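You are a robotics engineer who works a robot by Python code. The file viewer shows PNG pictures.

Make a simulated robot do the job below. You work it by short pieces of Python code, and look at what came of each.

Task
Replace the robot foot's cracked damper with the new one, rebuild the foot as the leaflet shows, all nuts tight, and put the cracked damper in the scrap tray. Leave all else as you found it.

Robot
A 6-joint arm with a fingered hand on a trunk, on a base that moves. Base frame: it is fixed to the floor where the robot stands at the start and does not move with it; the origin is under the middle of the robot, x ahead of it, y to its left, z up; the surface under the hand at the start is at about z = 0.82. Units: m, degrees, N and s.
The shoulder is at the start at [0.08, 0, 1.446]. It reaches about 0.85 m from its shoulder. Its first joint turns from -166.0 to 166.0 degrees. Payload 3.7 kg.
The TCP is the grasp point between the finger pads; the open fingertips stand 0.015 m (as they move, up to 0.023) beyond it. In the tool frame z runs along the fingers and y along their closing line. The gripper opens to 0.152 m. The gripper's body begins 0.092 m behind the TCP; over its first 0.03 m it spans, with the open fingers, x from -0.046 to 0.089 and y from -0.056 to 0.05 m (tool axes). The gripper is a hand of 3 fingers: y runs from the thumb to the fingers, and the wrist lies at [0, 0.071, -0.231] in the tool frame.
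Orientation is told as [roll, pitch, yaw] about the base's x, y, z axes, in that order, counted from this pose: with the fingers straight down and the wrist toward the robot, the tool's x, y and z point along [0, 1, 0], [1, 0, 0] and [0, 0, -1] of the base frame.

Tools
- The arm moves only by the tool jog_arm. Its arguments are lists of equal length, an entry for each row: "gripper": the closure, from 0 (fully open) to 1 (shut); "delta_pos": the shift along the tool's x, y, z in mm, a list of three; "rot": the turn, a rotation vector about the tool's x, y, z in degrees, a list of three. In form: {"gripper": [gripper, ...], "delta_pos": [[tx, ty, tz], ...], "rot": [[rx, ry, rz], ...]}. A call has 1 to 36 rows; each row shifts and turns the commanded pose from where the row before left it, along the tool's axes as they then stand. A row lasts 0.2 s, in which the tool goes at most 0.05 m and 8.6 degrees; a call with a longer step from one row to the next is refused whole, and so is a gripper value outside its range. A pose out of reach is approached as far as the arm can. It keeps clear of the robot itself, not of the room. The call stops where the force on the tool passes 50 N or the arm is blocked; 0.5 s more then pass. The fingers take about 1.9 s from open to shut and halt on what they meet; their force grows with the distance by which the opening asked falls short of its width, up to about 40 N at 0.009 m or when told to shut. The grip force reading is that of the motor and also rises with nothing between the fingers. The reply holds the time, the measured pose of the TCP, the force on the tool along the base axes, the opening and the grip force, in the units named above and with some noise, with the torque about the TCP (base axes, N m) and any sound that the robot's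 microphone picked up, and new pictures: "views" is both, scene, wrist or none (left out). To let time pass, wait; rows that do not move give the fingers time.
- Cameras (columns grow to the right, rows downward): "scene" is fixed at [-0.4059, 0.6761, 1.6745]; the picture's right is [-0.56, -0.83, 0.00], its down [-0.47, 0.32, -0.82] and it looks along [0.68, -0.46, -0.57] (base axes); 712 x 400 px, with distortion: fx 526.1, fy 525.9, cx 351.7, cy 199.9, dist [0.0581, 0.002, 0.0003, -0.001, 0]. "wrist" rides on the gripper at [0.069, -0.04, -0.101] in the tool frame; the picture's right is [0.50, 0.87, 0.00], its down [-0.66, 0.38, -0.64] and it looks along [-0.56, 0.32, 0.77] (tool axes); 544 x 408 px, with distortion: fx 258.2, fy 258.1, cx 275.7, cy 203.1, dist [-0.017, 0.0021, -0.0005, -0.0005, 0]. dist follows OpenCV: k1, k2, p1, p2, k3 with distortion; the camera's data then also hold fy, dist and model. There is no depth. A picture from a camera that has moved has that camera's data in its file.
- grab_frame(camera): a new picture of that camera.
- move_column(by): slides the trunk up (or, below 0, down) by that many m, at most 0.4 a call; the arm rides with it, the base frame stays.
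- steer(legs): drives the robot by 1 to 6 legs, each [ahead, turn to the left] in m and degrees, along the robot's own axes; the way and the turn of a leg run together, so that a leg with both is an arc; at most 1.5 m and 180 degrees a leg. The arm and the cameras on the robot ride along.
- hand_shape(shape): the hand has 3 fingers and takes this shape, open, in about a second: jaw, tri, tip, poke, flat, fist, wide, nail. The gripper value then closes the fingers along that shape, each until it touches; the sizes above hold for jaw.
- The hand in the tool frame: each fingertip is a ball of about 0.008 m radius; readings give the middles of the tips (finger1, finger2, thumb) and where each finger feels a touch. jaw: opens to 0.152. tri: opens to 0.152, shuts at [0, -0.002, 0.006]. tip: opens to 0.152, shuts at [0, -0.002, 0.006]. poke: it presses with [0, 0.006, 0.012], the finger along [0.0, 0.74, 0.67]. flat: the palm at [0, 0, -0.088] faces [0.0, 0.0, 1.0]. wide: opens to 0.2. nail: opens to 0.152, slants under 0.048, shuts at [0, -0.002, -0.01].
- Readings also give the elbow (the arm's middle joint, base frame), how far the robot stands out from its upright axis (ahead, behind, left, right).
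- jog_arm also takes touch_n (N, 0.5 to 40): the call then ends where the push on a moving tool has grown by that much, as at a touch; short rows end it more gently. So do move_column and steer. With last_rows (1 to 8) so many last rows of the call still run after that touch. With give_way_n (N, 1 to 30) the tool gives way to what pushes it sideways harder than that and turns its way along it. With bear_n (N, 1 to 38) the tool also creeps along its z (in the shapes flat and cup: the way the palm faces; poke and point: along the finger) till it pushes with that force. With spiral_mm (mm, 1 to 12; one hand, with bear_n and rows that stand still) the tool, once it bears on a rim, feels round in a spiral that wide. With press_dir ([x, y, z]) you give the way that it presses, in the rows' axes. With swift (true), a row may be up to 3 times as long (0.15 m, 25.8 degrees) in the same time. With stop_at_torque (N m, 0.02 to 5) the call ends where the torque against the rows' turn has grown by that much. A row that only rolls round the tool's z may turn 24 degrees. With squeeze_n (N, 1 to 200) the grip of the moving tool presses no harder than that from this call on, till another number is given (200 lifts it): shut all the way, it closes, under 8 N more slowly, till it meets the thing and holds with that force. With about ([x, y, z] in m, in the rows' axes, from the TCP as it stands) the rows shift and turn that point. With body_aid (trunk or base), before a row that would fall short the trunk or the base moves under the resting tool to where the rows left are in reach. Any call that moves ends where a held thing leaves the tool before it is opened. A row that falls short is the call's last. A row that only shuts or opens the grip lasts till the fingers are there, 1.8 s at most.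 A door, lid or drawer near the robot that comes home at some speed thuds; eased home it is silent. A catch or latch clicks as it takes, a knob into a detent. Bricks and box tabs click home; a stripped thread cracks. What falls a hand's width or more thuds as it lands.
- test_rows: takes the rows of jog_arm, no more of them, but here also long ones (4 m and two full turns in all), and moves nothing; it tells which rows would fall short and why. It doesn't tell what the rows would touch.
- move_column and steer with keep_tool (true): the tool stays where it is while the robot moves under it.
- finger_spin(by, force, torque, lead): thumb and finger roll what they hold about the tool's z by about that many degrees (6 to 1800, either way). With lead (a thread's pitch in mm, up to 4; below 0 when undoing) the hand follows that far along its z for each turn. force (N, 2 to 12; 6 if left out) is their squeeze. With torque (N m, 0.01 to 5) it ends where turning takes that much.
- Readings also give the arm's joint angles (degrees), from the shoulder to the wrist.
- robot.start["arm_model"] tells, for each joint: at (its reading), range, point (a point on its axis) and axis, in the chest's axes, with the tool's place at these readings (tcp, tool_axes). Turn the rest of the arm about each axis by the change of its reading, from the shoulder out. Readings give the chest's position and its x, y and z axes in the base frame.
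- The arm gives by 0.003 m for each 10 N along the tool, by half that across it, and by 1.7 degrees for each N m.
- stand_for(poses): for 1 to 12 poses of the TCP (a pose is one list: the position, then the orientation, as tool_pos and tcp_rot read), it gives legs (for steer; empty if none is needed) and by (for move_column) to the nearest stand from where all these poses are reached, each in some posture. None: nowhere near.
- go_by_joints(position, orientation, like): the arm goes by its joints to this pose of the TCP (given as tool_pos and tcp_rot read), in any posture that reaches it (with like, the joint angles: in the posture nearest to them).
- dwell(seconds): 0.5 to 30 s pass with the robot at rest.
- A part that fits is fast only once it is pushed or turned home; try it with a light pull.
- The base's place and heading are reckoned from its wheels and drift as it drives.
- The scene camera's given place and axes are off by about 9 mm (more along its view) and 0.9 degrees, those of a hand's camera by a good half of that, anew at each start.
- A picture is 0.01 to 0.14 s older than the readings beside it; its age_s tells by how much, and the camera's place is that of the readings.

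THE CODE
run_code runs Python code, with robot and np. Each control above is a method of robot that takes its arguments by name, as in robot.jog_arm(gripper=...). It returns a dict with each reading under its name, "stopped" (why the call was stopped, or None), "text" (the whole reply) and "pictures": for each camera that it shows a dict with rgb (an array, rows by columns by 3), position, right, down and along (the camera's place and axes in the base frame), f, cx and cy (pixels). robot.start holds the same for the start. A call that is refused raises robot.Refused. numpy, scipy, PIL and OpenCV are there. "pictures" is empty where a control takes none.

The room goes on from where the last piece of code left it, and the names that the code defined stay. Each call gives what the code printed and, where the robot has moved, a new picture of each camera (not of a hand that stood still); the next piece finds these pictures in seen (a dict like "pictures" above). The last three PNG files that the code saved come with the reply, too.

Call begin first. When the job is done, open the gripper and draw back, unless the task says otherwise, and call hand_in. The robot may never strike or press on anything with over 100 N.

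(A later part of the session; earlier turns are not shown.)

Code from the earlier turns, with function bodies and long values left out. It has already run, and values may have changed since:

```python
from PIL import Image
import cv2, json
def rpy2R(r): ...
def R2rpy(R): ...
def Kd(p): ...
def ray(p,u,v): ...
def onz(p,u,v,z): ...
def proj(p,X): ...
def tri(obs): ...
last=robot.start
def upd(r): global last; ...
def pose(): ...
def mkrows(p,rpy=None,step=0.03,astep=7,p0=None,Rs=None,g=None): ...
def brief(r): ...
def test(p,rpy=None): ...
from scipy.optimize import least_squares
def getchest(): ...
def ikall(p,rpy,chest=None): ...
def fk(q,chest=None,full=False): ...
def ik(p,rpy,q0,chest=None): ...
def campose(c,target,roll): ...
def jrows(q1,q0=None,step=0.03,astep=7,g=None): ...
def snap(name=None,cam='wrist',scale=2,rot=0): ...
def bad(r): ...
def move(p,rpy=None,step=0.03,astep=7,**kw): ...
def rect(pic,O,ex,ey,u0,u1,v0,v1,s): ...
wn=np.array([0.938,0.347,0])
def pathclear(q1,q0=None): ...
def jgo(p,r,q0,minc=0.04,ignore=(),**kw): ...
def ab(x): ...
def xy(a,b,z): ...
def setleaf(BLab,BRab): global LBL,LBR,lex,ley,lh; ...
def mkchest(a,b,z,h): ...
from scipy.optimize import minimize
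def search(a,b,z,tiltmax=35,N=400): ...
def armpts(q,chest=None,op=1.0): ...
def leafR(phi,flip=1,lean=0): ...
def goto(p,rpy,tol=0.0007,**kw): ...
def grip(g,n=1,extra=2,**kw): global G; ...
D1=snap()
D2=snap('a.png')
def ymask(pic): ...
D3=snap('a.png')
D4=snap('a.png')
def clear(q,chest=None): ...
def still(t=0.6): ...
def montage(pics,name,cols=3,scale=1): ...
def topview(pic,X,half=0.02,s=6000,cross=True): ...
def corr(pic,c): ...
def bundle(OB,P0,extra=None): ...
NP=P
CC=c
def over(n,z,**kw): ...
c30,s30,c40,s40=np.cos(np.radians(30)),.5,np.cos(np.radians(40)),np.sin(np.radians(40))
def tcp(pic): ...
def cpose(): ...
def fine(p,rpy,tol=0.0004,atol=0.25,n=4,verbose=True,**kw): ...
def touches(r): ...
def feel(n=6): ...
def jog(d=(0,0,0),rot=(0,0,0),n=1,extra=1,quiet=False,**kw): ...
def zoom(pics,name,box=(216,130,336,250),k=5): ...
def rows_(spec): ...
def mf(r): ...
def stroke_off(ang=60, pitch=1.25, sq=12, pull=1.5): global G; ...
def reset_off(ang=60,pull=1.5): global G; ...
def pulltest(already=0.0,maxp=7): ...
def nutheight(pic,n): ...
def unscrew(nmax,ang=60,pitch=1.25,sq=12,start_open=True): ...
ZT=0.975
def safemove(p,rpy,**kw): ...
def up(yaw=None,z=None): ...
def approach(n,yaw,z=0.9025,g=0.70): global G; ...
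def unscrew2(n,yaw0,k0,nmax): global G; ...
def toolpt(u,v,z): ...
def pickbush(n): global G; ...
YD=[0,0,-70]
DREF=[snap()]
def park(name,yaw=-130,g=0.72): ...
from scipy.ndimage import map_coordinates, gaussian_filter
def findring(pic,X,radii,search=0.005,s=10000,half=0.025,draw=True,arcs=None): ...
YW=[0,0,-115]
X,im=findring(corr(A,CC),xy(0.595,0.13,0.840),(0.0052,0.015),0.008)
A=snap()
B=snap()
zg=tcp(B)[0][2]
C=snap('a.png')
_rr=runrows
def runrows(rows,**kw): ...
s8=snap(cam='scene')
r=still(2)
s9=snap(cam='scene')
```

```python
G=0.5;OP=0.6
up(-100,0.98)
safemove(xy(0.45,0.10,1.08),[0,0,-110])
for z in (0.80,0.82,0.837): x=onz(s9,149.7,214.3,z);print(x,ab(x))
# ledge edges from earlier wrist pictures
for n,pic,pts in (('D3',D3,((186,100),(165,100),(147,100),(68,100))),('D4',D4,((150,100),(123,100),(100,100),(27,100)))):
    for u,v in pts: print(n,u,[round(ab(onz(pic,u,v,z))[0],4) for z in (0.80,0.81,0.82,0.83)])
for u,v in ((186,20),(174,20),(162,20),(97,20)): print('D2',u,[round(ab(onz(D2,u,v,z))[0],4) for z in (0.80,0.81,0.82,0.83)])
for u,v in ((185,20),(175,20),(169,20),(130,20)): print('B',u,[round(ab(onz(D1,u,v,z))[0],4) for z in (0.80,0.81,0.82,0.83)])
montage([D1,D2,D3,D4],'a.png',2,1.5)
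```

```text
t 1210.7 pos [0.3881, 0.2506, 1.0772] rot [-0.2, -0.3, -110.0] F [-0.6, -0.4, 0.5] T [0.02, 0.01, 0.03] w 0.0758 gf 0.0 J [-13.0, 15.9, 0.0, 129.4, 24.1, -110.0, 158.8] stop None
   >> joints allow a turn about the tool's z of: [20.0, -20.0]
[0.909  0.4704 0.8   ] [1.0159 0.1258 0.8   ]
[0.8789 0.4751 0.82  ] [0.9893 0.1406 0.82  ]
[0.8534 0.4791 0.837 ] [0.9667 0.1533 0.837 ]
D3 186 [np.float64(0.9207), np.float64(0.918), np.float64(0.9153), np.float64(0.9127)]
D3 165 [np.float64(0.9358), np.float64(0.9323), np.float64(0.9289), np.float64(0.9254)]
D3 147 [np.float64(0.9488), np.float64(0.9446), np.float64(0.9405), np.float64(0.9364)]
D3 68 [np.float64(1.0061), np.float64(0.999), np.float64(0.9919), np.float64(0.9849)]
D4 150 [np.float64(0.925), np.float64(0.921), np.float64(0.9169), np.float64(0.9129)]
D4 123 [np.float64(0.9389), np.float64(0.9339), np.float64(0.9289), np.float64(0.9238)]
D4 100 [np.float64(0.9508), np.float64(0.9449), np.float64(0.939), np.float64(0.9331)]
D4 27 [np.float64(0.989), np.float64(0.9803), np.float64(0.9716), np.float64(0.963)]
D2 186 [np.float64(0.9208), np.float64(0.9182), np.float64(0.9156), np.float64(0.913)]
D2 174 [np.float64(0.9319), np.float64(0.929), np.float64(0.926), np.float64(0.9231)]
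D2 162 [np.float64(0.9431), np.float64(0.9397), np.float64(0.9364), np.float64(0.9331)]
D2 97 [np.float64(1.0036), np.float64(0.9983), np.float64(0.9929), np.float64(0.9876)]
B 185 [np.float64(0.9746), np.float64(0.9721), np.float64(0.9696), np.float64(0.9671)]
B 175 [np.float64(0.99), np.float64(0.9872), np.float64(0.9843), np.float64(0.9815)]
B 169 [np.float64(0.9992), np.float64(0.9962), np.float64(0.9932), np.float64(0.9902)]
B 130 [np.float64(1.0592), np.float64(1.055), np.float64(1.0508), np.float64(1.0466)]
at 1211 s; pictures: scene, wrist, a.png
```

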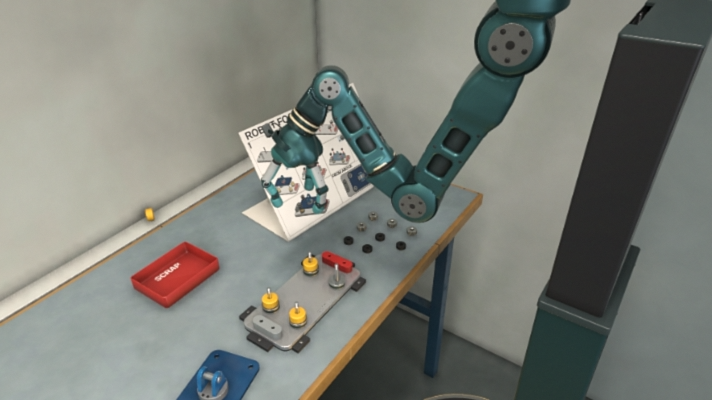

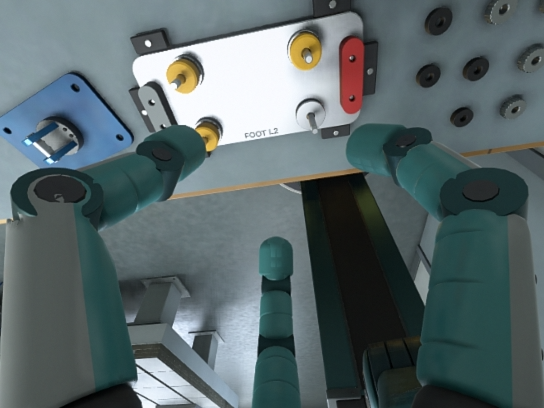

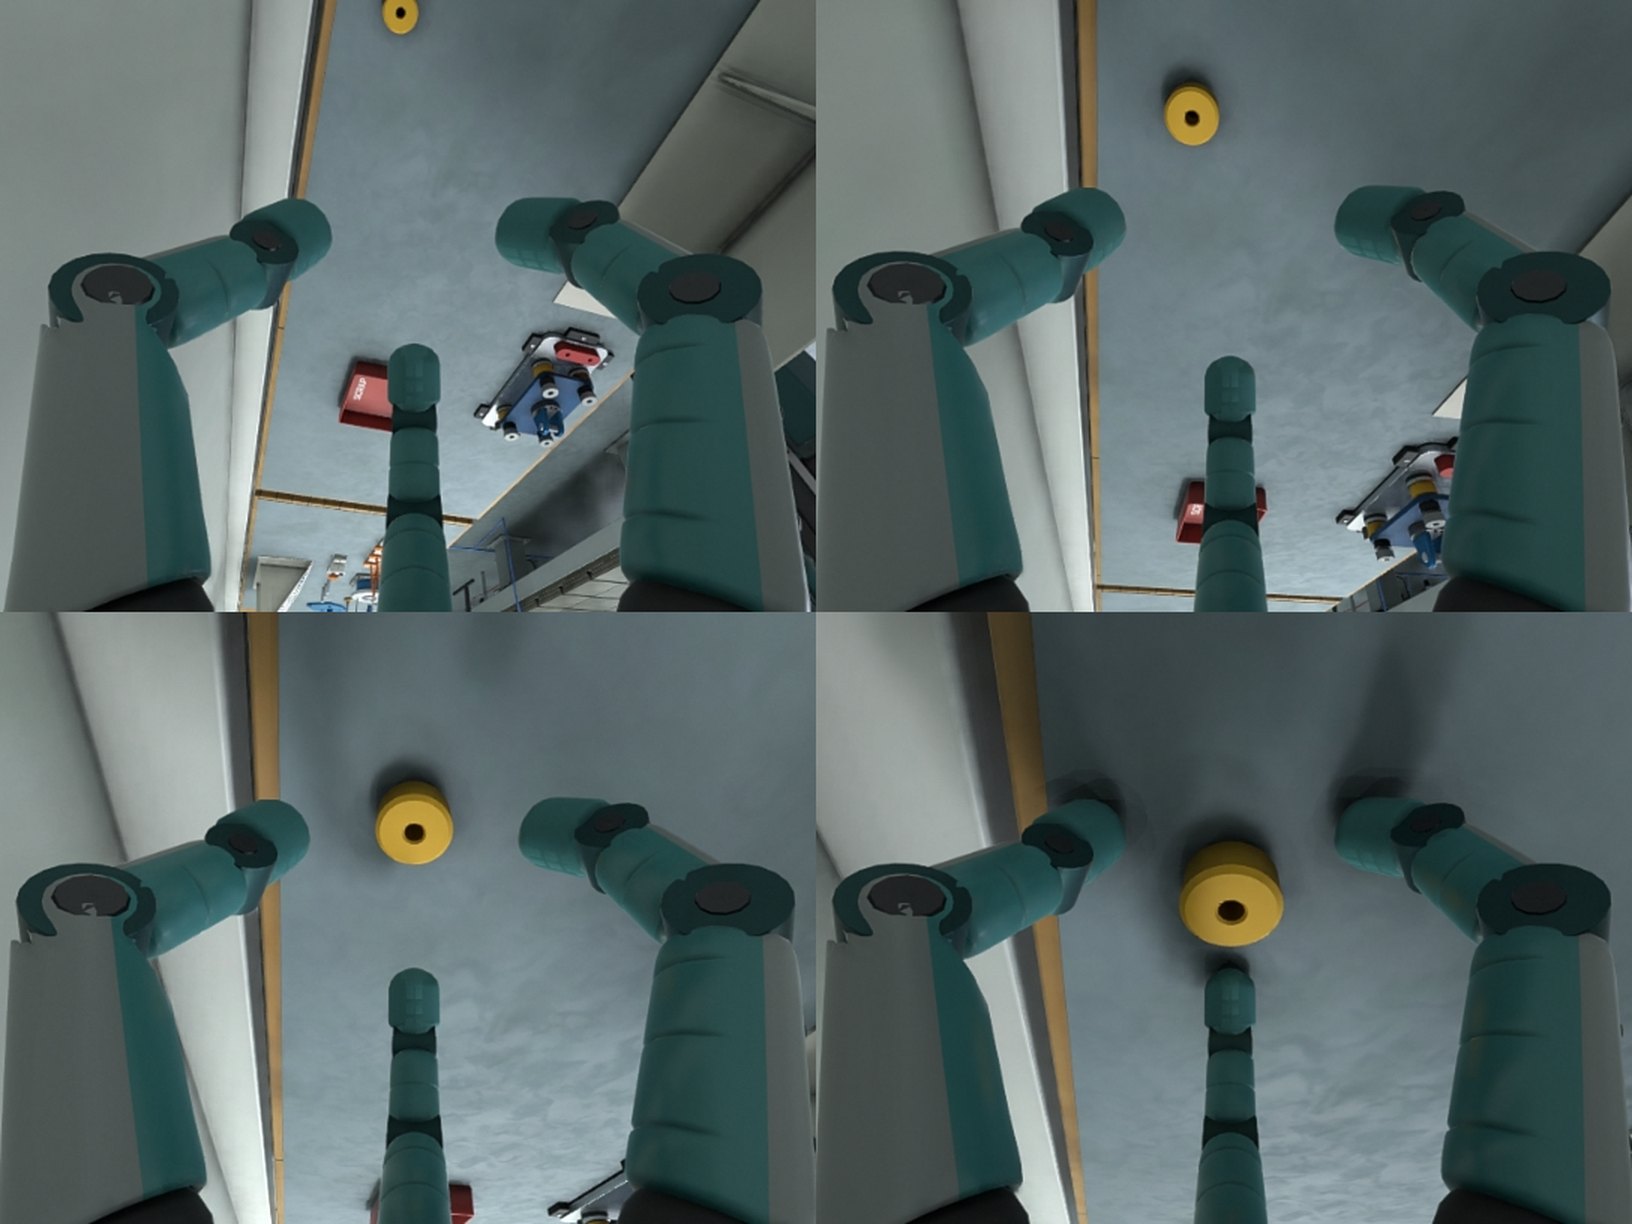

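```python
BASE0=last['robot x, y, heading'];CH0=getchest()
brief(upd(robot.move_column(by=0.03)))
print(clear(np.array(last['joint angles'])))
brief(upd(robot.steer(legs=[[0,55],[0.205,0],[0,-54.8],[0.10,0]])));still(1.5);print(last['robot x, y, heading'],ab(getchest()[0]))
DL=xy(0.977,0.14,0.835)
for z in (1.46,1.35):
  cp,cR=getchest();ch=(np.r_[cp[:2],z],cR)
  for tilt in (25,35,50):
    for dz in (0,0.06):
      q,e=ik(DL+[0,0,dz]-wn*(0.013+dz*.7),[0,-tilt,20.3],[0,50,0,30,0,-80,0],ch);print(z,tilt,dz,np.round(q),round(e,3))
```

```text
t 1211.8 pos [0.3891, 0.249, 1.1083] rot [-0.2, -0.3, -110.0] F [0.2, 0.9, 0.0] T [-0.03, -0.01, 0.03] w 0.0758 gf 0.0 J [-13.0, 16.1, 0.0, 129.5, 24.1, -110.2, 158.9] stop None
{'leaf': 0.249, 'wall': 0.42, 'table': 0.262, 'foot': 0.161}
t 1219.5 pos [0.547, 0.4613, 1.1066] rot [-0.2, -0.4, -111.7] F [0.0, -0.7, 0.2] T [-0.01, -0.02, 0.04] w 0.0758 gf 0.0 J [-13.0, 16.1, 0.0, 129.4, 24.1, -110.1, 158.8] stop None
[0.1835, 0.2131, 18.4] [0.2465 0.1346 1.4599]
1.46 25 0 [ -3.  44.   0.  31.   0. -88.   1.] 0.33
1.46 25 0.06 [ -3.  46.   0.  31.   0. -92.   1.] 0.134
1.46 35 0 [ -3.  41.   0.  31.   0. -76.   1.] 0.249
1.46 35 0.06 [ -3.  49.   0.  18.   0. -72.   1.] 0.32
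1.46 50 0 [ -3.  36.   0.  32.  -0. -58.   1.] 0.164
1.46 50 0.06 [ -3.  34.   0.  41.  -0. -66.   1.] 0.0
1.35 25 0 [ -3.  52.   0.  31.   0. -97.   1.] 0.175
1.35 25 0.06 [  -3.   57.    0.   28.    0. -100.    1.] 0.0
1.35 35 0 [ -3.  50.   0.  31.   0. -85.   1.] 0.081
1.35 35 0.06 [  -3.   43.    0.   55.    0. -103.    1.] 0.0
1.35 50 0 [ -3.  43.   0.  36.  -0. -69.   1.] 0.0
1.35 50 0.06 [ -3.  30.   0.  73.  -0. -93.   1.] 0.0
at 1221 s; pictures: scene, wrist
```

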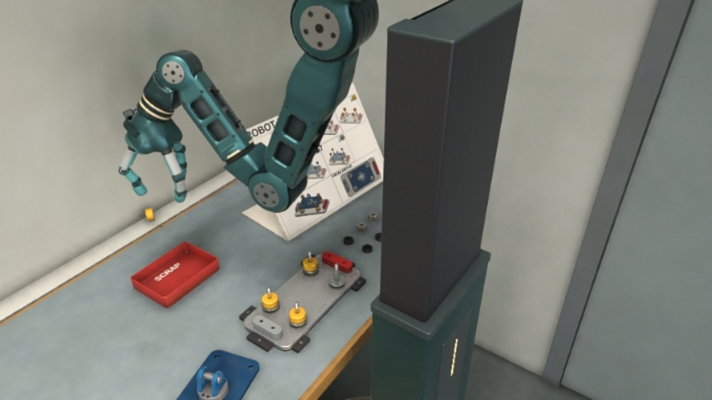

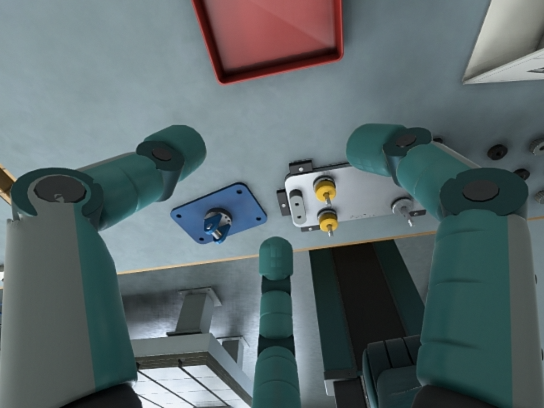

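```python
A=corr(snap('a.png'),CC)
for n,(u,v) in dict(n1=(327,199),n2=(330.5,234),n3=(411,223)).items(): print(n,ab(onz(A,u,v,.8955)),ab(NP[n]))
for u,v in ((125,273),(415,234)): print('edge',ab(onz(A,u,v,.82)))
for z in (1.30,1.25,1.2):
  ch=mkchest(0.29,0.135,z,19)
  for tilt in (20,25,30):
    for dz in (0,0.08):
      q,e=ik(DL+[0,0,dz]-wn*(0.013+dz*.5),[0,-tilt,20.3],[0,50,0,30,0,-80,0],ch);print(z,tilt,dz,np.round(q),round(e,3),clear(q,ch))
```

```text
n1 [0.4822 0.2025 0.8955] [0.4721 0.2017 0.9026]
n2 [0.4005 0.2034 0.8955] [0.3966 0.203  0.9025]
n3 [0.3983 0.0665 0.8955] [0.3952 0.0639 0.9022]
edge [0.2806 0.7262 0.82  ]
edge [0.2758 0.0151 0.82  ]
1.3 20 0 [ -2.  71.   0.   2.   0. -86.   1.] 0.048 {'leaf': 0.134, 'wall': -0.048, 'table': 0.013, 'foot': 0.272}
1.3 20 0.08 [  -2.   50.    0.   61.    0. -115.    1.] 0.335 {'leaf': 0.111, 'wall': -0.05, 'table': 0.071, 'foot': 0.176}
1.3 25 0 [ -2.  58.   0.  24.   0. -96.   1.] 0.0 {'leaf': 0.11, 'wall': -0.03, 'table': -0.022, 'foot': 0.217}
1.3 25 0.08 [  -2.   45.    0.   70.    0. -115.    1.] 0.318 {'leaf': 0.11, 'wall': -0.045, 'table': 0.072, 'foot': 0.15}
1.3 30 0 [  -2.   48.    0.   43.    0. -101.    1.] 0.0 {'leaf': 0.107, 'wall': -0.029, 'table': -0.025, 'foot': 0.169}
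1.3 30 0.08 [  -2.   41.    0.   77.    0. -115.    1.] 0.272 {'leaf': 0.109, 'wall': -0.035, 'table': 0.069, 'foot': 0.125}
1.25 20 0 [  -2.   67.    0.   14.    0. -101.    1.] 0.001 {'leaf': 0.113, 'wall': -0.03, 'table': -0.018, 'foot': 0.212}
1.25 20 0.08 [  -2.   53.    0.   70.    0. -115.    1.] 0.591 {'leaf': 0.104, 'wall': -0.086, 'table': 0.102, 'foot': 0.149}
1.25 25 0 [  -2.   54.    0.   43.    0. -112.    1.] 0.0 {'leaf': 0.105, 'wall': -0.03, 'table': -0.022, 'foot': 0.156}
1.25 25 0.08 [  -2.   48.    0.   78.    0. -115.    1.] 0.568 {'leaf': 0.104, 'wall': -0.076, 'table': 0.104, 'foot': 0.128}
1.25 30 0 [  -2.   48.    0.   54.    0. -112.    1.] 0.0 {'leaf': 0.104, 'wall': -0.029, 'table': -0.025, 'foot': 0.126}
1.25 30 0.08 [  -2.   45.    0.   84.    0. -115.    1.] 0.513 {'leaf': 0.104, 'wall': -0.064, 'table': 0.101, 'foot': 0.109}
1.2 20 0 [  -2.   62.    0.   37.    0. -115.    1.] 0.082 {'leaf': 0.097, 'wall': -0.046, 'table': -0.019, 'foot': 0.144}
1.2 20 0.08 [  -2.   57.    0.   80.    1. -115.    1.] 0.903 {'leaf': 0.095, 'wall': -0.107, 'table': 0.162, 'foot': 0.124}
1.2 25 0 [  -2.   55.    0.   52.    0. -115.    1.] 0.146 {'leaf': 0.094, 'wall': -0.057, 'table': -0.019, 'foot': 0.117}
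1.2 25 0.08 [  -2.   53.    0.   88.    0. -115.    1.] 0.875 {'leaf': 0.093, 'wall': -0.093, 'table': 0.142, 'foot': 0.108}
1.2 30 0 [  -2.   50.    0.   62.    0. -115.    1.] 0.146 {'leaf': 0.093, 'wall': -0.055, 'table': -0.02, 'foot': 0.096}
1.2 30 0.08 [  -2.   49.    0.   93.    0. -115.    1.] 0.803 {'leaf': 0.093, 'wall': -0.08, 'table': 0.124, 'foot': 0.094}
at 1221 s; pictures: a.png
```

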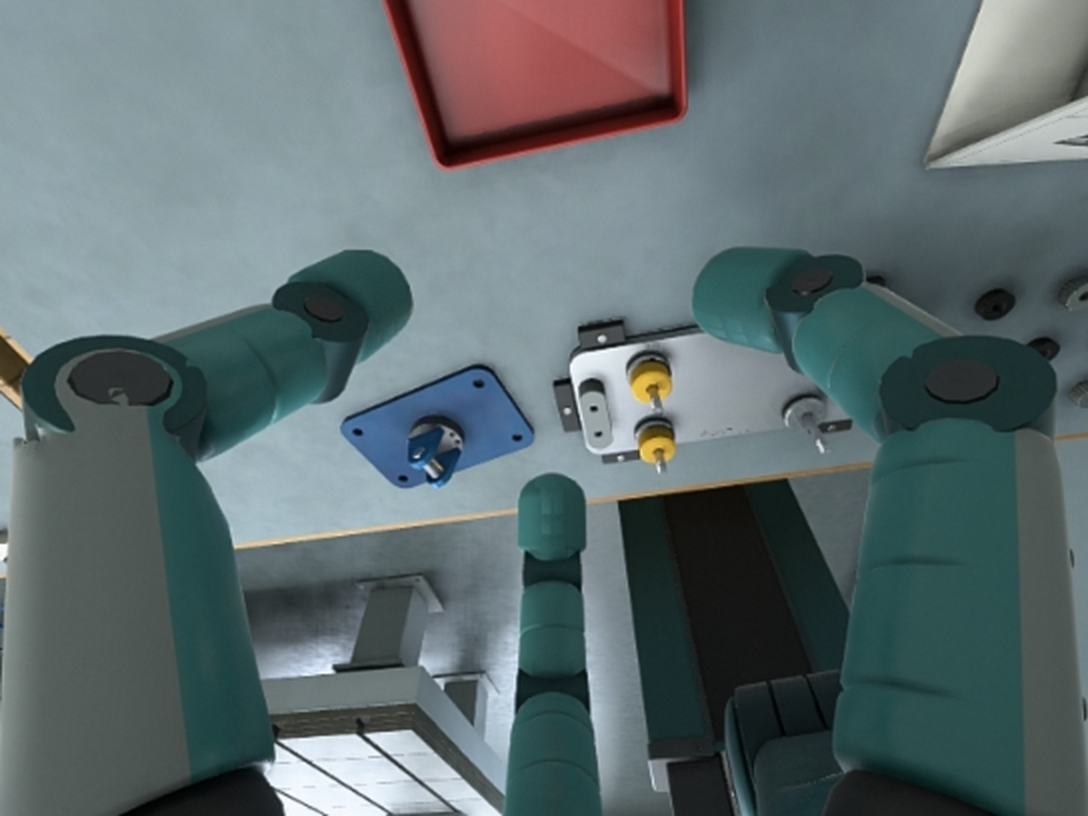

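```python
brief(upd(robot.steer(legs=[[0.04,1.5]])));still(1.5);print(last['robot x, y, heading'],ab(getchest()[0]))
WALL=0.985
r=upd(robot.hand_shape(shape='jaw'));G=0.6;grip(0.6,1,1);OP=0.5
jgo(xy(0.87,0.14,0.96),[0,-42,20.3],[0,40,0,50,0,-80,0],minc=0.03)
still();W=[snap('a.png')]
```

```text
t 1222.5 pos [0.5801, 0.4849, 1.106] rot [-0.2, -0.4, -110.3] F [-0.1, 0.5, 0.0] T [-0.01, 0.02, 0.02] w 0.0758 gf 0.1 J [-13.0, 16.1, 0.0, 129.4, 24.1, -110.1, 158.8] stop None
[0.2205, 0.2224, 19.7] [0.286  0.1352 1.4604]
t 1227.2 pos [0.5772, 0.4835, 1.1071] rot [0.1, -0.3, -110.3] F [-0.6, 0.7, 0.5] T [0.0, 0.0, 0.0] w 0.0621 gf 0.0 J [-13.0, 16.1, 0.0, 129.4, 24.1, -110.1, 158.8] stop None
   >> mean force: [0.06, -0.17, 0.12]
   >> joints allow a turn about the tool's z of: [20.0, -20.0]
q [  -1.   18.    0.   86.   -0. -102.    1.] {'leaf': 0.111, 'wall': 0.069, 'table': 0.097, 'foot': 0.153}
t 1232.5 pos [0.7669, 0.4332, 0.9596] rot [-0.1, -41.9, 20.2] F [0.5, -0.2, 0.1] T [0.01, -0.01, 0.0] w 0.0609 gf 0.1 J [-1.3, 18.5, 0.0, 85.9, -0.1, -102.5, 0.9] stop None
   >> joints allow a turn about the tool's z of: [160.0, -170.0]
at 1233 s; pictures: scene, wrist, a.png
```

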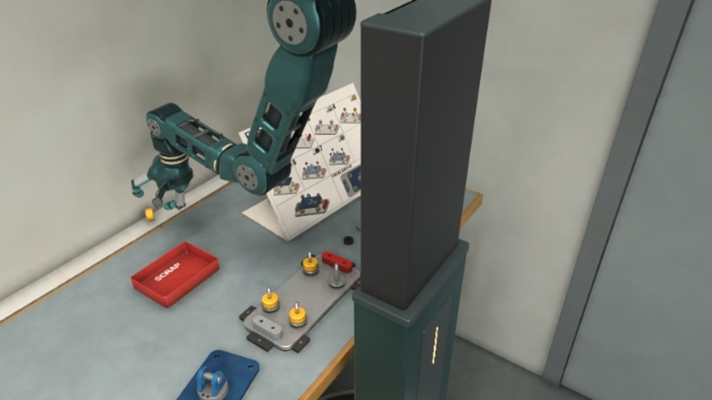

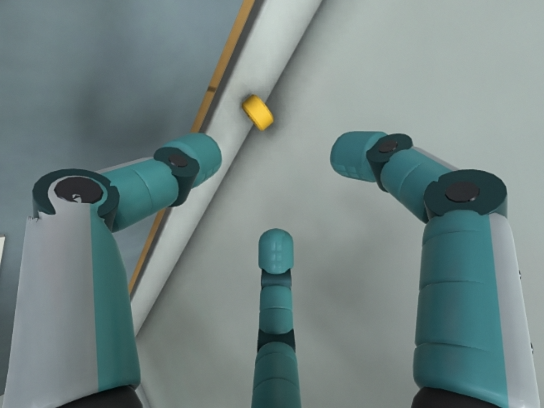

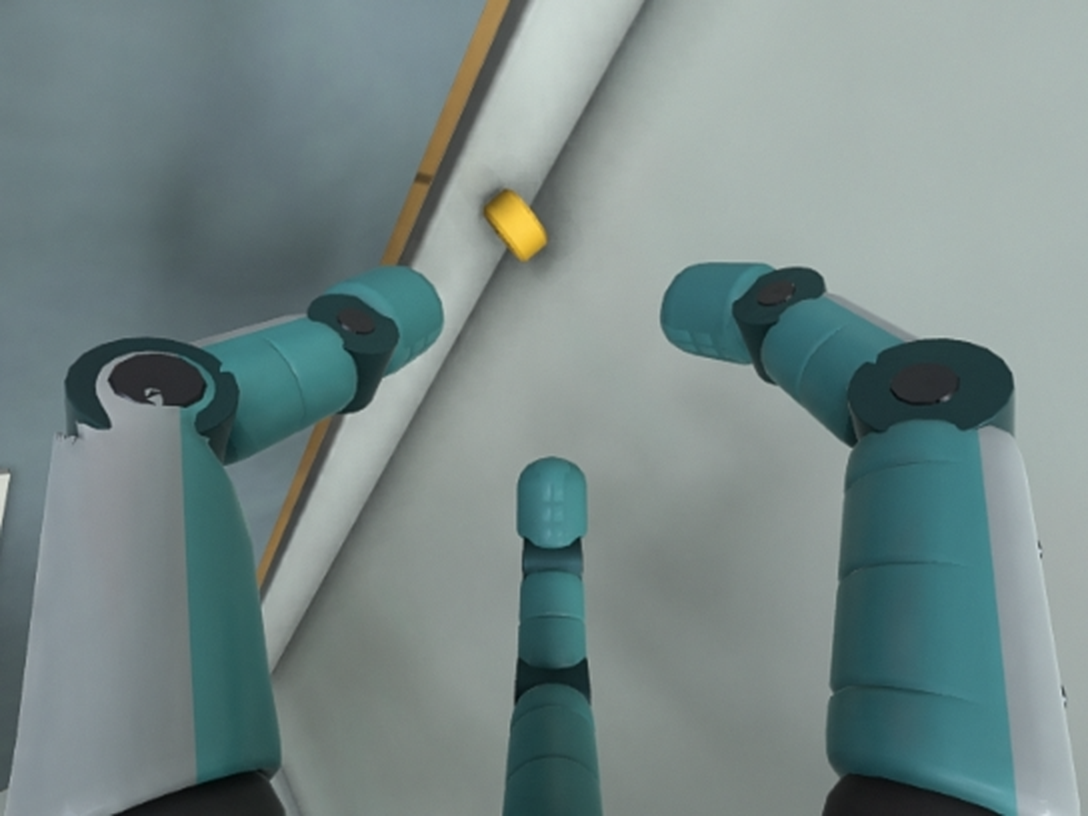

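```python
safemove(xy(0.925,0.14,0.97),[0,-34,20.3]);still();W.append(snap())
brief(upd(robot.move_column(by=-0.08)));still();W.append(snap())
safemove(xy(0.925,0.20,0.89),[0,-36,20.3]);still();W.append(snap())
montage(W,'a.png',2,1.5)
```

```text
t 1234.5 pos [0.8194, 0.4519, 0.9687] rot [0.3, -33.9, 20.7] F [-0.9, -0.3, 0.4] T [0.0, 0.01, 0.0] w 0.0609 gf 0.0 J [-0.9, 35.2, 0.0, 62.0, 0.2, -103.3, 0.1] stop None
   >> joints allow a turn about the tool's z of: [170.0, -170.0]
t 1236.6 pos [0.8193, 0.4518, 0.8885] rot [0.2, -34.1, 20.6] F [0.0, 0.3, 0.5] T [0.01, 0.0, 0.0] w 0.0609 gf 0.0 J [-1.0, 35.1, 0.0, 62.4, 0.2, -103.6, 0.2] stop None
t 1238.1 pos [0.8004, 0.5089, 0.8913] rot [0.0, -36.2, 20.1] F [0.3, 0.0, -0.2] T [0.0, 0.02, -0.01] w 0.0609 gf 0.2 J [-8.2, 34.3, 0.0, 63.7, 0.6, -101.8, 8.1] stop None
   >> joints allow a turn about the tool's z of: [160.0, -180.0]
at 1239 s; pictures: scene, wrist, a.png
```

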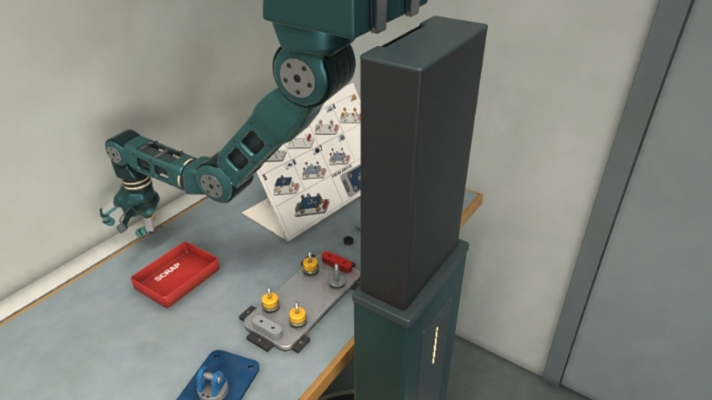

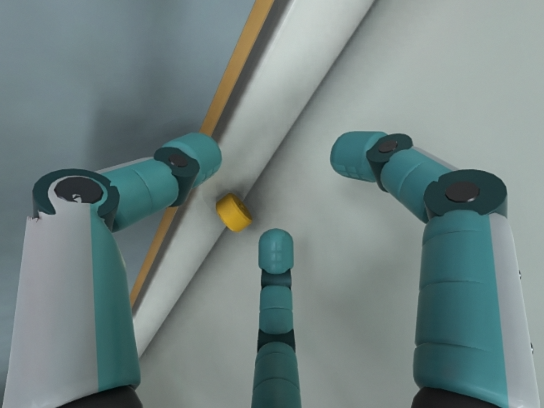

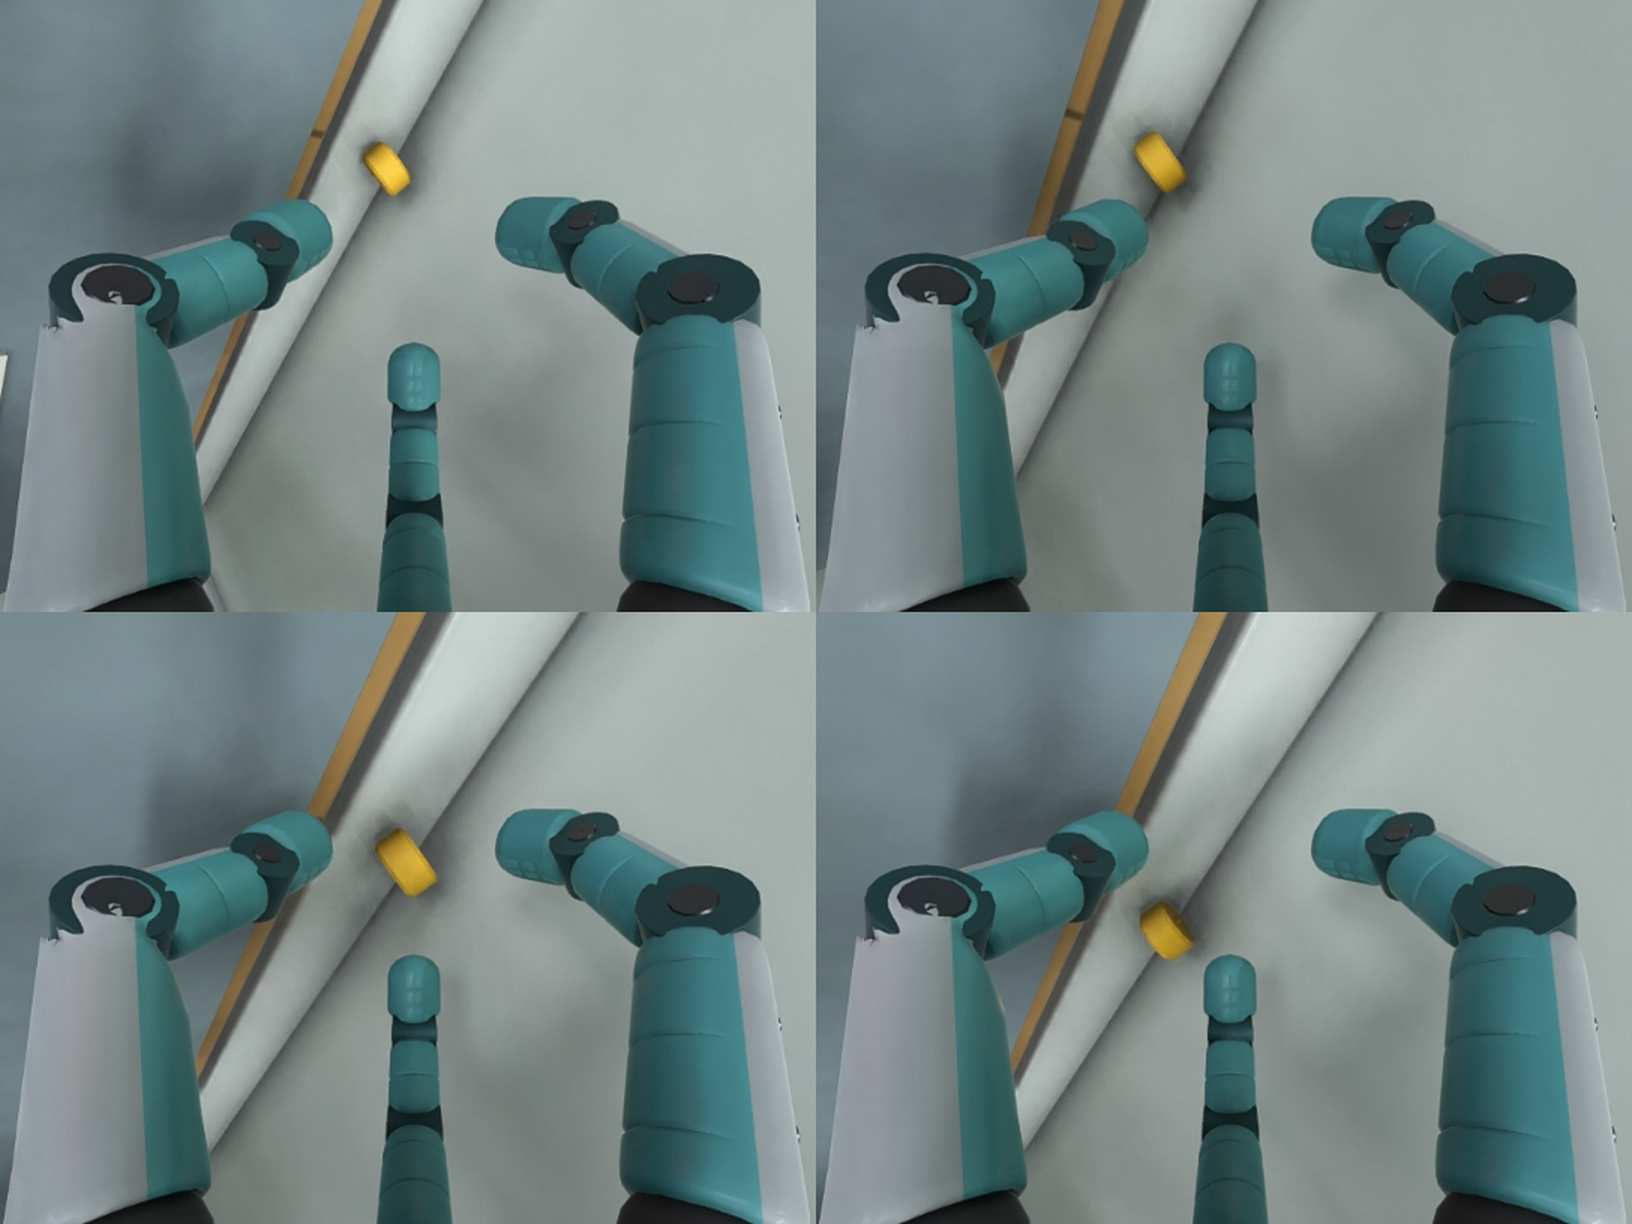

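```python
def cylpts(C,ax,R=0.0172,H=0.0196,ch=0.002):
    ax=ax/np.linalg.norm(ax);u=np.cross(ax,[0.1,0.2,1]);u/=np.linalg.norm(u);v=np.cross(ax,u);th=np.linspace(0,2*np.pi,40,endpoint=False)
    ring=np.outer(np.cos(th),u)+np.outer(np.sin(th),v)
    return np.vstack([C+ring*r+ax*h for r,h in ((R,H/2-ch),(R,-H/2+ch),(R-ch,H/2),(R-ch,-H/2))])
DIRS=np.c_[np.cos(np.arange(24)*np.pi/12),np.sin(np.arange(24)*np.pi/12)]
def ysupport(pic,near):
    im=cv2.resize(pic['rgb'],None,fx=4,fy=4,interpolation=cv2.INTER_CUBIC).astype(float)
    m=((im[...,0]-im[...,2])>0.38*im[...,0]+8).astype(np.uint8)
    n,lab,st,cen=cv2.connectedComponentsWithStats(m);d=np.linalg.norm(cen/4-near,axis=1);d[0]=1e9;d[st[:,4]<1500]=1e9
    ys,xs=np.nonzero(lab==d.argmin());P=(np.c_[xs,ys]+.5)/4-.5
    return (P@DIRS.T).max(0)
def fitcyl(pics,C0,yaw0):
    S=[ysupport(p,proj(p,C0)[0]) for p in pics]
    def f(x):
        pts=cylpts(x[:3],np.array([np.cos(x[3]),np.sin(x[3]),0]))
        return np.concatenate([(proj(p,pts)@DIRS.T).max(0)-s for p,s in zip(pics,S)])
    s=least_squares(f,np.r_[C0,np.radians(yaw0)],x_scale=[.001,.001,.001,.05]);return s.x[:3],np.degrees(s.x[3]),np.std(s.fun)
WC_=[corr(p,CC) for p in W]
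C,yw,e=fitcyl(WC_,xy(0.975,0.145,0.835),100);print(C,ab(C),yw-20.3,e)
# wall/ledge line and ledge front edge
def line_az(obs):
    A_=[];b_=[]
    for p,u,v in obs:
        r=ab(ray(p,u,v));o=ab(p['position']);A_.append([r[2],-r[0]]);b_.append(r[2]*o[0]-r[0]*o[2])
    x=np.linalg.lstsq(np.array(A_),np.array(b_),rcond=None)[0];return x,np.array(A_)@x-b_
print(line_az([(WC_[0],322,3),(WC_[0],222,172),(WC_[1],294,1),(WC_[2],388,1),(WC_[2],200,270),(WC_[3],376,1),(WC_[3],190,281),(corr(D3,CC),68,100),(corr(D4,CC),27,100)]))
for p,u,v in ((WC_[2],388,1),(WC_[2],200,270),(WC_[3],376,1),(WC_[3],190,281),(WC_[1],294,1),(WC_[0],322,3)): print([np.round(ab(onz(p,u,v,z))[:2],4) for z in (C[2]-.0172,)])
for p,u,v in ((WC_[3],274,2),(WC_[3],293,2),(WC_[2],281,2),(WC_[2],301,2)): print(np.round(ab(onz(p,u,v,.82))[:2],4),np.round(ab(onz(p,u,v,C[2]-.0172))[:2],4))
ims=[]
for p in WC_:
    uv=proj(p,cylpts(C,np.array([np.cos(np.radians(yw)),np.sin(np.radians(yw)),0])));c0=uv.mean(0).astype(int)-40
    im=cv2.resize(p['rgb'][c0[1]:c0[1]+80,c0[0]:c0[0]+80],None,fx=5,fy=5,interpolation=cv2.INTER_CUBIC)
    for u,v in (uv-c0+.5)*5: cv2.circle(im,(int(u),int(v)),1,(255,0,0),-1)
    ims.append(im)
montage(ims,'a.png',4)
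```

```text
[0.8793 0.4427 0.8323] [0.9785 0.1101 0.8323] 56.2494970489704 0.8802058419495621
(array([0.9783, 0.8342]), array([ 0.0027, -0.0048,  0.0077,  0.0024, -0.0022,  0.0034, -0.0009,  0.0026, -0.0136]))
[array([1.006 , 0.2398])]
[array([ 0.9948, -0.0842])]
[array([1.0082, 0.296 ])]
[array([ 0.9985, -0.0643])]
[array([1.0026, 0.2079])]
[array([1.0051, 0.2218])]
[0.9336 0.2645] [0.9372 0.2643]
[0.9443 0.2692] [0.9483 0.2691]
[0.9301 0.2056] [0.9336 0.2055]
[0.9411 0.2107] [0.945  0.2108]
at 1239 s; pictures: a.png
```

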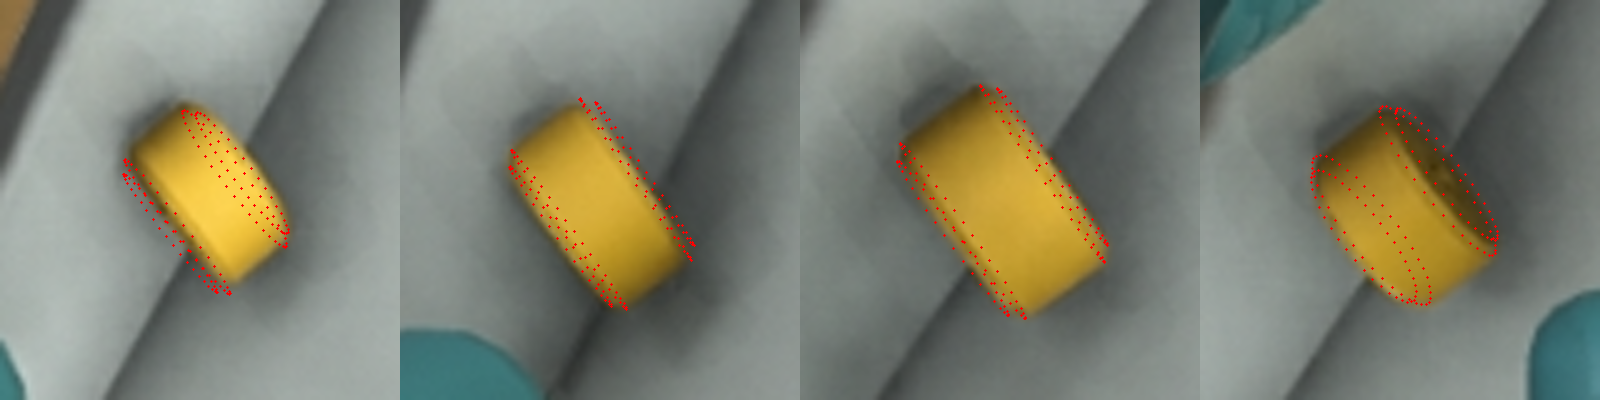

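```python
def fitcyl(pics,C0,yaw0,free=True):
    S=[ysupport(p,proj(p,C0)[0]) for p in pics];best=None
    def f(x):
        pts=cylpts(x[:3],np.array([np.cos(x[3]),np.sin(x[3]),0]),R=x[4],H=x[5])
        return np.concatenate([(proj(p,pts)@DIRS.T).max(0)-s for p,s in zip(pics,S)]+[[(x[4]-0.0172)/0.0002,(x[5]-0.018)/0.001]])
    for y0 in yaw0:
        s=least_squares(f,np.r_[C0,np.radians(y0),0.0172,0.018],x_scale=[.001,.001,.001,.05,.001,.001]);print(y0,ab(s.x[:3]),np.degrees(s.x[3])-20.3,s.x[4:],np.std(s.fun))
        if best is None or s.cost<best.cost: best=s
    return best.x[:3],np.degrees(best.x[3]),best.x[4],best.x[5]
C,yw,RD,HD=fitcyl(WC_,C,(60,80,95,110))
def showcyl(pics,C,ax,name='a.png'):
    ims=[]
    for p in pics:
        uv=proj(p,cylpts(C,ax,RD,HD));c0=uv.mean(0).astype(int)-45
        im=cv2.resize(p['rgb'][c0[1]:c0[1]+90,c0[0]:c0[0]+90],None,fx=5,fy=5,interpolation=cv2.INTER_CUBIC)
        for u,v in (uv-c0+.5)*5: cv2.circle(im,(int(u),int(v)),1,(255,0,0),-1)
        ims.append(im)
    montage(ims,name,len(ims))
showcyl(WC_,C,np.array([np.cos(np.radians(yw)),np.sin(np.radians(yw)),0]))
```

```text
60 [0.9766 0.1116 0.8341] 57.18964973553636 [0.0169 0.0177] 0.7701532372105655
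80 [0.9766 0.1116 0.8341] 57.18964101017508 [0.0169 0.0177] 0.7701532386747749
95 [0.9766 0.1116 0.8341] 57.18964536291095 [0.0169 0.0177] 0.7701532378467218
110 [0.9766 0.1116 0.8341] 57.18963429492307 [0.0169 0.0177] 0.7701532397366639
at 1239 s; pictures: a.png
```

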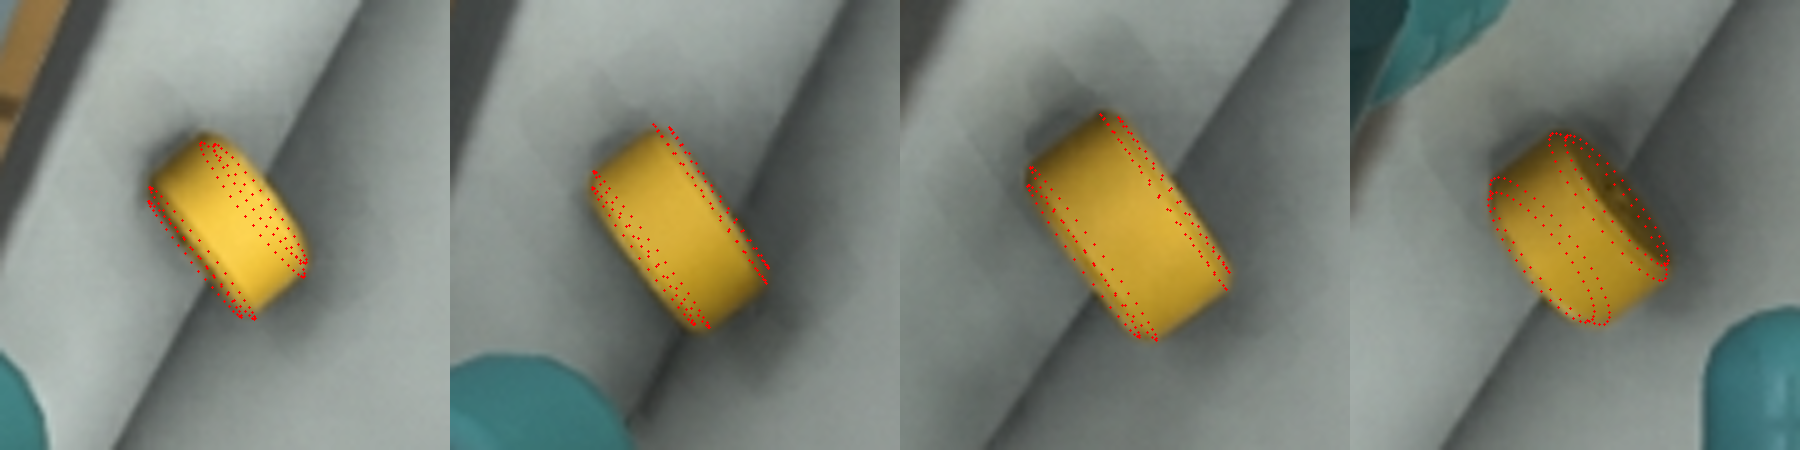

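```python
AXD=np.array([np.cos(np.radians(yw)),np.sin(np.radians(yw)),0]);WA_=0.998;LZ=0.817
FD=np.array([[c30,.5,0],[-c30,.5,0],[0,-1,0]])
def handpts(r):
    P=[];Rr=[]
    for d in FD:
        k=[d*r+[0,0,.006],d*(r+.011)+[0,0,-.018],d*(0.059+(r-.029)*.45)+[0,0,-.046],d*0.045+[0,0,-.1]];rad=[.0095,.0095,.0125,.014]
        for i in range(3):
            for s in np.linspace(0,1,5): P.append(k[i]+(k[i+1]-k[i])*s);Rr.append(rad[i]+(rad[i+1]-rad[i])*s)
    P+=[[0,0,-.115],[.069,-.04,-.105],[0,.03,-.18],[0,.071,-.231]];Rr+=[.052,.02,.04,.045]
    return np.array(P),np.array(Rr)
def discdist(X):
    v=X-C;h=v@AXD;rr=np.linalg.norm(v-np.outer(h,AXD),axis=1)
    return np.linalg.norm(np.maximum(np.c_[np.abs(h)-HD/2,rr-RD],0),axis=1)
RO=0.0275
def evalg(x,verbose=False):
    R=rpy2R(x[3:]);p=C+x[:3]/1000
    P,Rr=handpts(RO);X=p+P@R.T
    wall=(WA_-X@wn-Rr).min();floor=(X[:,2]-Rr-np.where(X@wn<0.935,0.82,LZ)).min();dd=(discdist(X)-Rr+0.001).min()
    rad=[]
    for k,sg in ((0,1),(1,-1)):
        d=R@FD[k];t0=p+R@[0,0,.006]-C;r=(sg*(HD/2+.007)-t0@AXD)/(d@AXD);v=t0+r*d;rad.append(np.linalg.norm(v-(v@AXD)*AXD))
    mis=np.degrees(np.arccos(abs(R[:,0]@AXD)))
    if verbose: print('wall',wall,'floor',floor,'disc',dd,'contact radii',rad,'mis',mis)
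    return -min(wall,floor+0.001,dd)*1000+sum(max(0,q-0.0095) for q in rad)*2000+max(0,mis-10)*.3+max(0,-x[4]-42)*.3
for x0 in ([-12,0,8,0,-35,-12],[-12,3,8,5,-40,-5]):
    s=minimize(evalg,np.array(x0,float),method='Nelder-Mead',options=dict(maxiter=4000,xatol=.01,fatol=.001,initial_simplex=np.array(x0)+np.r_[np.zeros((1,6)),np.eye(6)*3]));print(s.x,s.fun);evalg(s.x,True)
XG=s.x
for z in (1.38,1.35,1.32,1.29):
    cp,cR=getchest();ch=(np.r_[cp[:2],z],cR)
    print(z,ik(C+XG[:3]/1000,XG[3:],last['joint angles'],ch))
```

```text
[-17.0816  -5.0396   8.7384  -2.9679 -25.6762  -1.5768] -0.02748416709449801
wall 3.0876861818639884e-05 floor -0.0009703540135511668 disc 3.049655037947168e-05 contact radii [np.float64(0.009499909488928733), np.float64(0.0093402624331421)] mis 10.00720606451445
[-18.9183  -4.4615   6.1512   3.0481 -20.9986  -4.3073] 0.6902732526459207
wall -0.000689888665191863 floor -0.001690035130919032 disc 0.0001333831833672276 contact radii [np.float64(0.009498118656195048), np.float64(0.009500119060863444)] mis 9.718303364138526
1.38 (array([  2.0792,  59.4977,   0.    ,   6.2042,   8.719 , -82.255 ,  18.0074]), np.float64(0.13844040811256186))
1.35 (array([  2.0801,  61.9601,   0.    ,   6.2042,   8.8565, -84.8825,  18.3561]), np.float64(0.09944372810951313))
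1.32 (array([  2.0803,  56.2583,   0.    ,  25.2147,   9.0808, -98.009 ,  20.3868]), np.float64(0.04329721706195604))
1.29 (array([  2.0813,  63.9788,   0.    ,  13.4923,   9.2507, -94.204 ,  19.8069]), np.float64(0.0034972029980180376))
at 1239 s; pictures: none, as the robot has not moved
```

```python
r=still(0.5)
print(brief(r) if callable(brief) else None)
p1=robot.grab_frame(camera='wrist')
p2=robot.grab_frame(camera='scene')
print(type(p1), p1.keys())
import inspect
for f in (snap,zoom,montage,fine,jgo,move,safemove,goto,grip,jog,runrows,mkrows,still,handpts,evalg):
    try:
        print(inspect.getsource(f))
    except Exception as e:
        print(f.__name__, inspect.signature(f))
```

```text
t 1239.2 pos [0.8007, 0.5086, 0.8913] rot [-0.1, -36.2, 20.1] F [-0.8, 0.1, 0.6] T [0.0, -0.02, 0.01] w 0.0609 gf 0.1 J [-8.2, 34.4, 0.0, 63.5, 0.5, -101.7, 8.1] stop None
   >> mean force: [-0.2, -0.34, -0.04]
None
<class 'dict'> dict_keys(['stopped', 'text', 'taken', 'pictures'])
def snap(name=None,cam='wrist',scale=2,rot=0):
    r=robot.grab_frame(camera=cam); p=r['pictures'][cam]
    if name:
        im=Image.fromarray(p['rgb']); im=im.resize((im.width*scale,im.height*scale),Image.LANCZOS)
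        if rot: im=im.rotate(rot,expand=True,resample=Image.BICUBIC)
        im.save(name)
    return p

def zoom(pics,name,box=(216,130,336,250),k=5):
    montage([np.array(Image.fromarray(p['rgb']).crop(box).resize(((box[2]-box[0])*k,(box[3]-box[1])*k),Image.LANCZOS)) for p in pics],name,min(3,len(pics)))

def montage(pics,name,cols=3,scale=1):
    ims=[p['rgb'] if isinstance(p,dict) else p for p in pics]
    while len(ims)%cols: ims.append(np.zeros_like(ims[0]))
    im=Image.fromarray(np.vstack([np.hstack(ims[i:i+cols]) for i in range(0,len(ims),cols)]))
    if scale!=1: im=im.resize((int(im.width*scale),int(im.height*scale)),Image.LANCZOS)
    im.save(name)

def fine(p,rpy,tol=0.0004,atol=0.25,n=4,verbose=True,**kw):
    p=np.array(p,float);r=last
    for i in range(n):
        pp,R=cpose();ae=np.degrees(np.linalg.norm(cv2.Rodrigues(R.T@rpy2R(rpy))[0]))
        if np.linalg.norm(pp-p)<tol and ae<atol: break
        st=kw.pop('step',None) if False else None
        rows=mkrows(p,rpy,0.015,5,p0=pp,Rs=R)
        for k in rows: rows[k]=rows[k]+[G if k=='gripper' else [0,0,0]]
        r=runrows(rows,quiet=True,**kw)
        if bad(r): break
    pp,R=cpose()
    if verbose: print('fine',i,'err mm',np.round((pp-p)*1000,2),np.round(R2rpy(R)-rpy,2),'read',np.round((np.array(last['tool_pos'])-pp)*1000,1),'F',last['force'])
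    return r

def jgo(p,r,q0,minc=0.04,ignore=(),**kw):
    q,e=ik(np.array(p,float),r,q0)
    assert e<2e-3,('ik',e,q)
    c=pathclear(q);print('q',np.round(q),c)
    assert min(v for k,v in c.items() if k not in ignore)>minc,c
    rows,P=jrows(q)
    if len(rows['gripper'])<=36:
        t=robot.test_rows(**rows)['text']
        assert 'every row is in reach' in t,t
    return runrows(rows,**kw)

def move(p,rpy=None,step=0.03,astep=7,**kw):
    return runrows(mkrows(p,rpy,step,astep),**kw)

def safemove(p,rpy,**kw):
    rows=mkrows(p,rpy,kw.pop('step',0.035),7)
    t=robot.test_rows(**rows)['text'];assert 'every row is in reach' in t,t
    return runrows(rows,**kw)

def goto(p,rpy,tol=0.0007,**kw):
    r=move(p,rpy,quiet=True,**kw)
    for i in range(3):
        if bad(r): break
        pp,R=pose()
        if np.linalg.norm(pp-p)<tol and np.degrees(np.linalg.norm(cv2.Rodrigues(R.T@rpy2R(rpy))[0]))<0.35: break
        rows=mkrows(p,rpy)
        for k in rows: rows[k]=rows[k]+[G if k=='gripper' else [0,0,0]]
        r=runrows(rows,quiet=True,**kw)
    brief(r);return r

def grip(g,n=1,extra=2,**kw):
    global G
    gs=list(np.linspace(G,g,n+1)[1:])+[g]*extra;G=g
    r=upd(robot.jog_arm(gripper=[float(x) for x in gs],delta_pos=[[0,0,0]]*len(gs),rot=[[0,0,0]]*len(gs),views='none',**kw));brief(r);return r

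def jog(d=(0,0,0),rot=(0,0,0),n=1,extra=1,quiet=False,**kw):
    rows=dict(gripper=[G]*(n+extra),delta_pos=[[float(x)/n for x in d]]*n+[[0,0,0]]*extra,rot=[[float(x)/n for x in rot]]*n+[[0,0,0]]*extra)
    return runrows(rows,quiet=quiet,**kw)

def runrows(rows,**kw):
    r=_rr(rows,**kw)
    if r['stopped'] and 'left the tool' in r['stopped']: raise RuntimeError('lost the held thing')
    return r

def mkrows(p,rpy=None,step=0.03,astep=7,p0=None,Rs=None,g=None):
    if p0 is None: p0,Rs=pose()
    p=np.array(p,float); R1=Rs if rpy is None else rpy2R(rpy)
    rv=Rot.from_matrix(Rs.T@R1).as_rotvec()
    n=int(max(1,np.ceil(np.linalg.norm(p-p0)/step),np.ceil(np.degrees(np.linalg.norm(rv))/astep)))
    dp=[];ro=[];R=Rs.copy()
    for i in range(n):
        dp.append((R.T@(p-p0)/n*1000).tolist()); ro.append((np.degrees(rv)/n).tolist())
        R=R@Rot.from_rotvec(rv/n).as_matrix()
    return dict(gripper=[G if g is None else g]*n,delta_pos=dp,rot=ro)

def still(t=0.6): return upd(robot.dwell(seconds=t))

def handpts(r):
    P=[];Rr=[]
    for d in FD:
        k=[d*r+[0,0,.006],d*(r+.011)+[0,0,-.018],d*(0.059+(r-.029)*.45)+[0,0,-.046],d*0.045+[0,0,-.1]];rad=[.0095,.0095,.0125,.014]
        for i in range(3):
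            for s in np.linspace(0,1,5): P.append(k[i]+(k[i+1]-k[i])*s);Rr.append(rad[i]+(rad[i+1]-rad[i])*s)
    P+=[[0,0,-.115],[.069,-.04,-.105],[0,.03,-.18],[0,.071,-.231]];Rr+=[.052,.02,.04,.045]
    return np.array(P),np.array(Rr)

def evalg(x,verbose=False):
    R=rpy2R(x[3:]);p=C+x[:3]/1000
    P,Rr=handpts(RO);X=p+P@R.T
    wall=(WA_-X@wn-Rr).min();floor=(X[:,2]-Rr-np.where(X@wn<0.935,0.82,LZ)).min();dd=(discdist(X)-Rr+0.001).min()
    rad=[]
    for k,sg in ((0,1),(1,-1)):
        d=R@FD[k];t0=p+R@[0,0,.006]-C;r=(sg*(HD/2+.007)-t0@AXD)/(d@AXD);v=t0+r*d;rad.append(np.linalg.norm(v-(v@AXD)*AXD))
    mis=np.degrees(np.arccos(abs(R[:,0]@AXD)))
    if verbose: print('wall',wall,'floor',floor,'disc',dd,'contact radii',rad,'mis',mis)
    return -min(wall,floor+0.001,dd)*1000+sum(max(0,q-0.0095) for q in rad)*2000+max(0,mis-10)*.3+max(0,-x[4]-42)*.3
at 1239 s; pictures: scene, wrist
```

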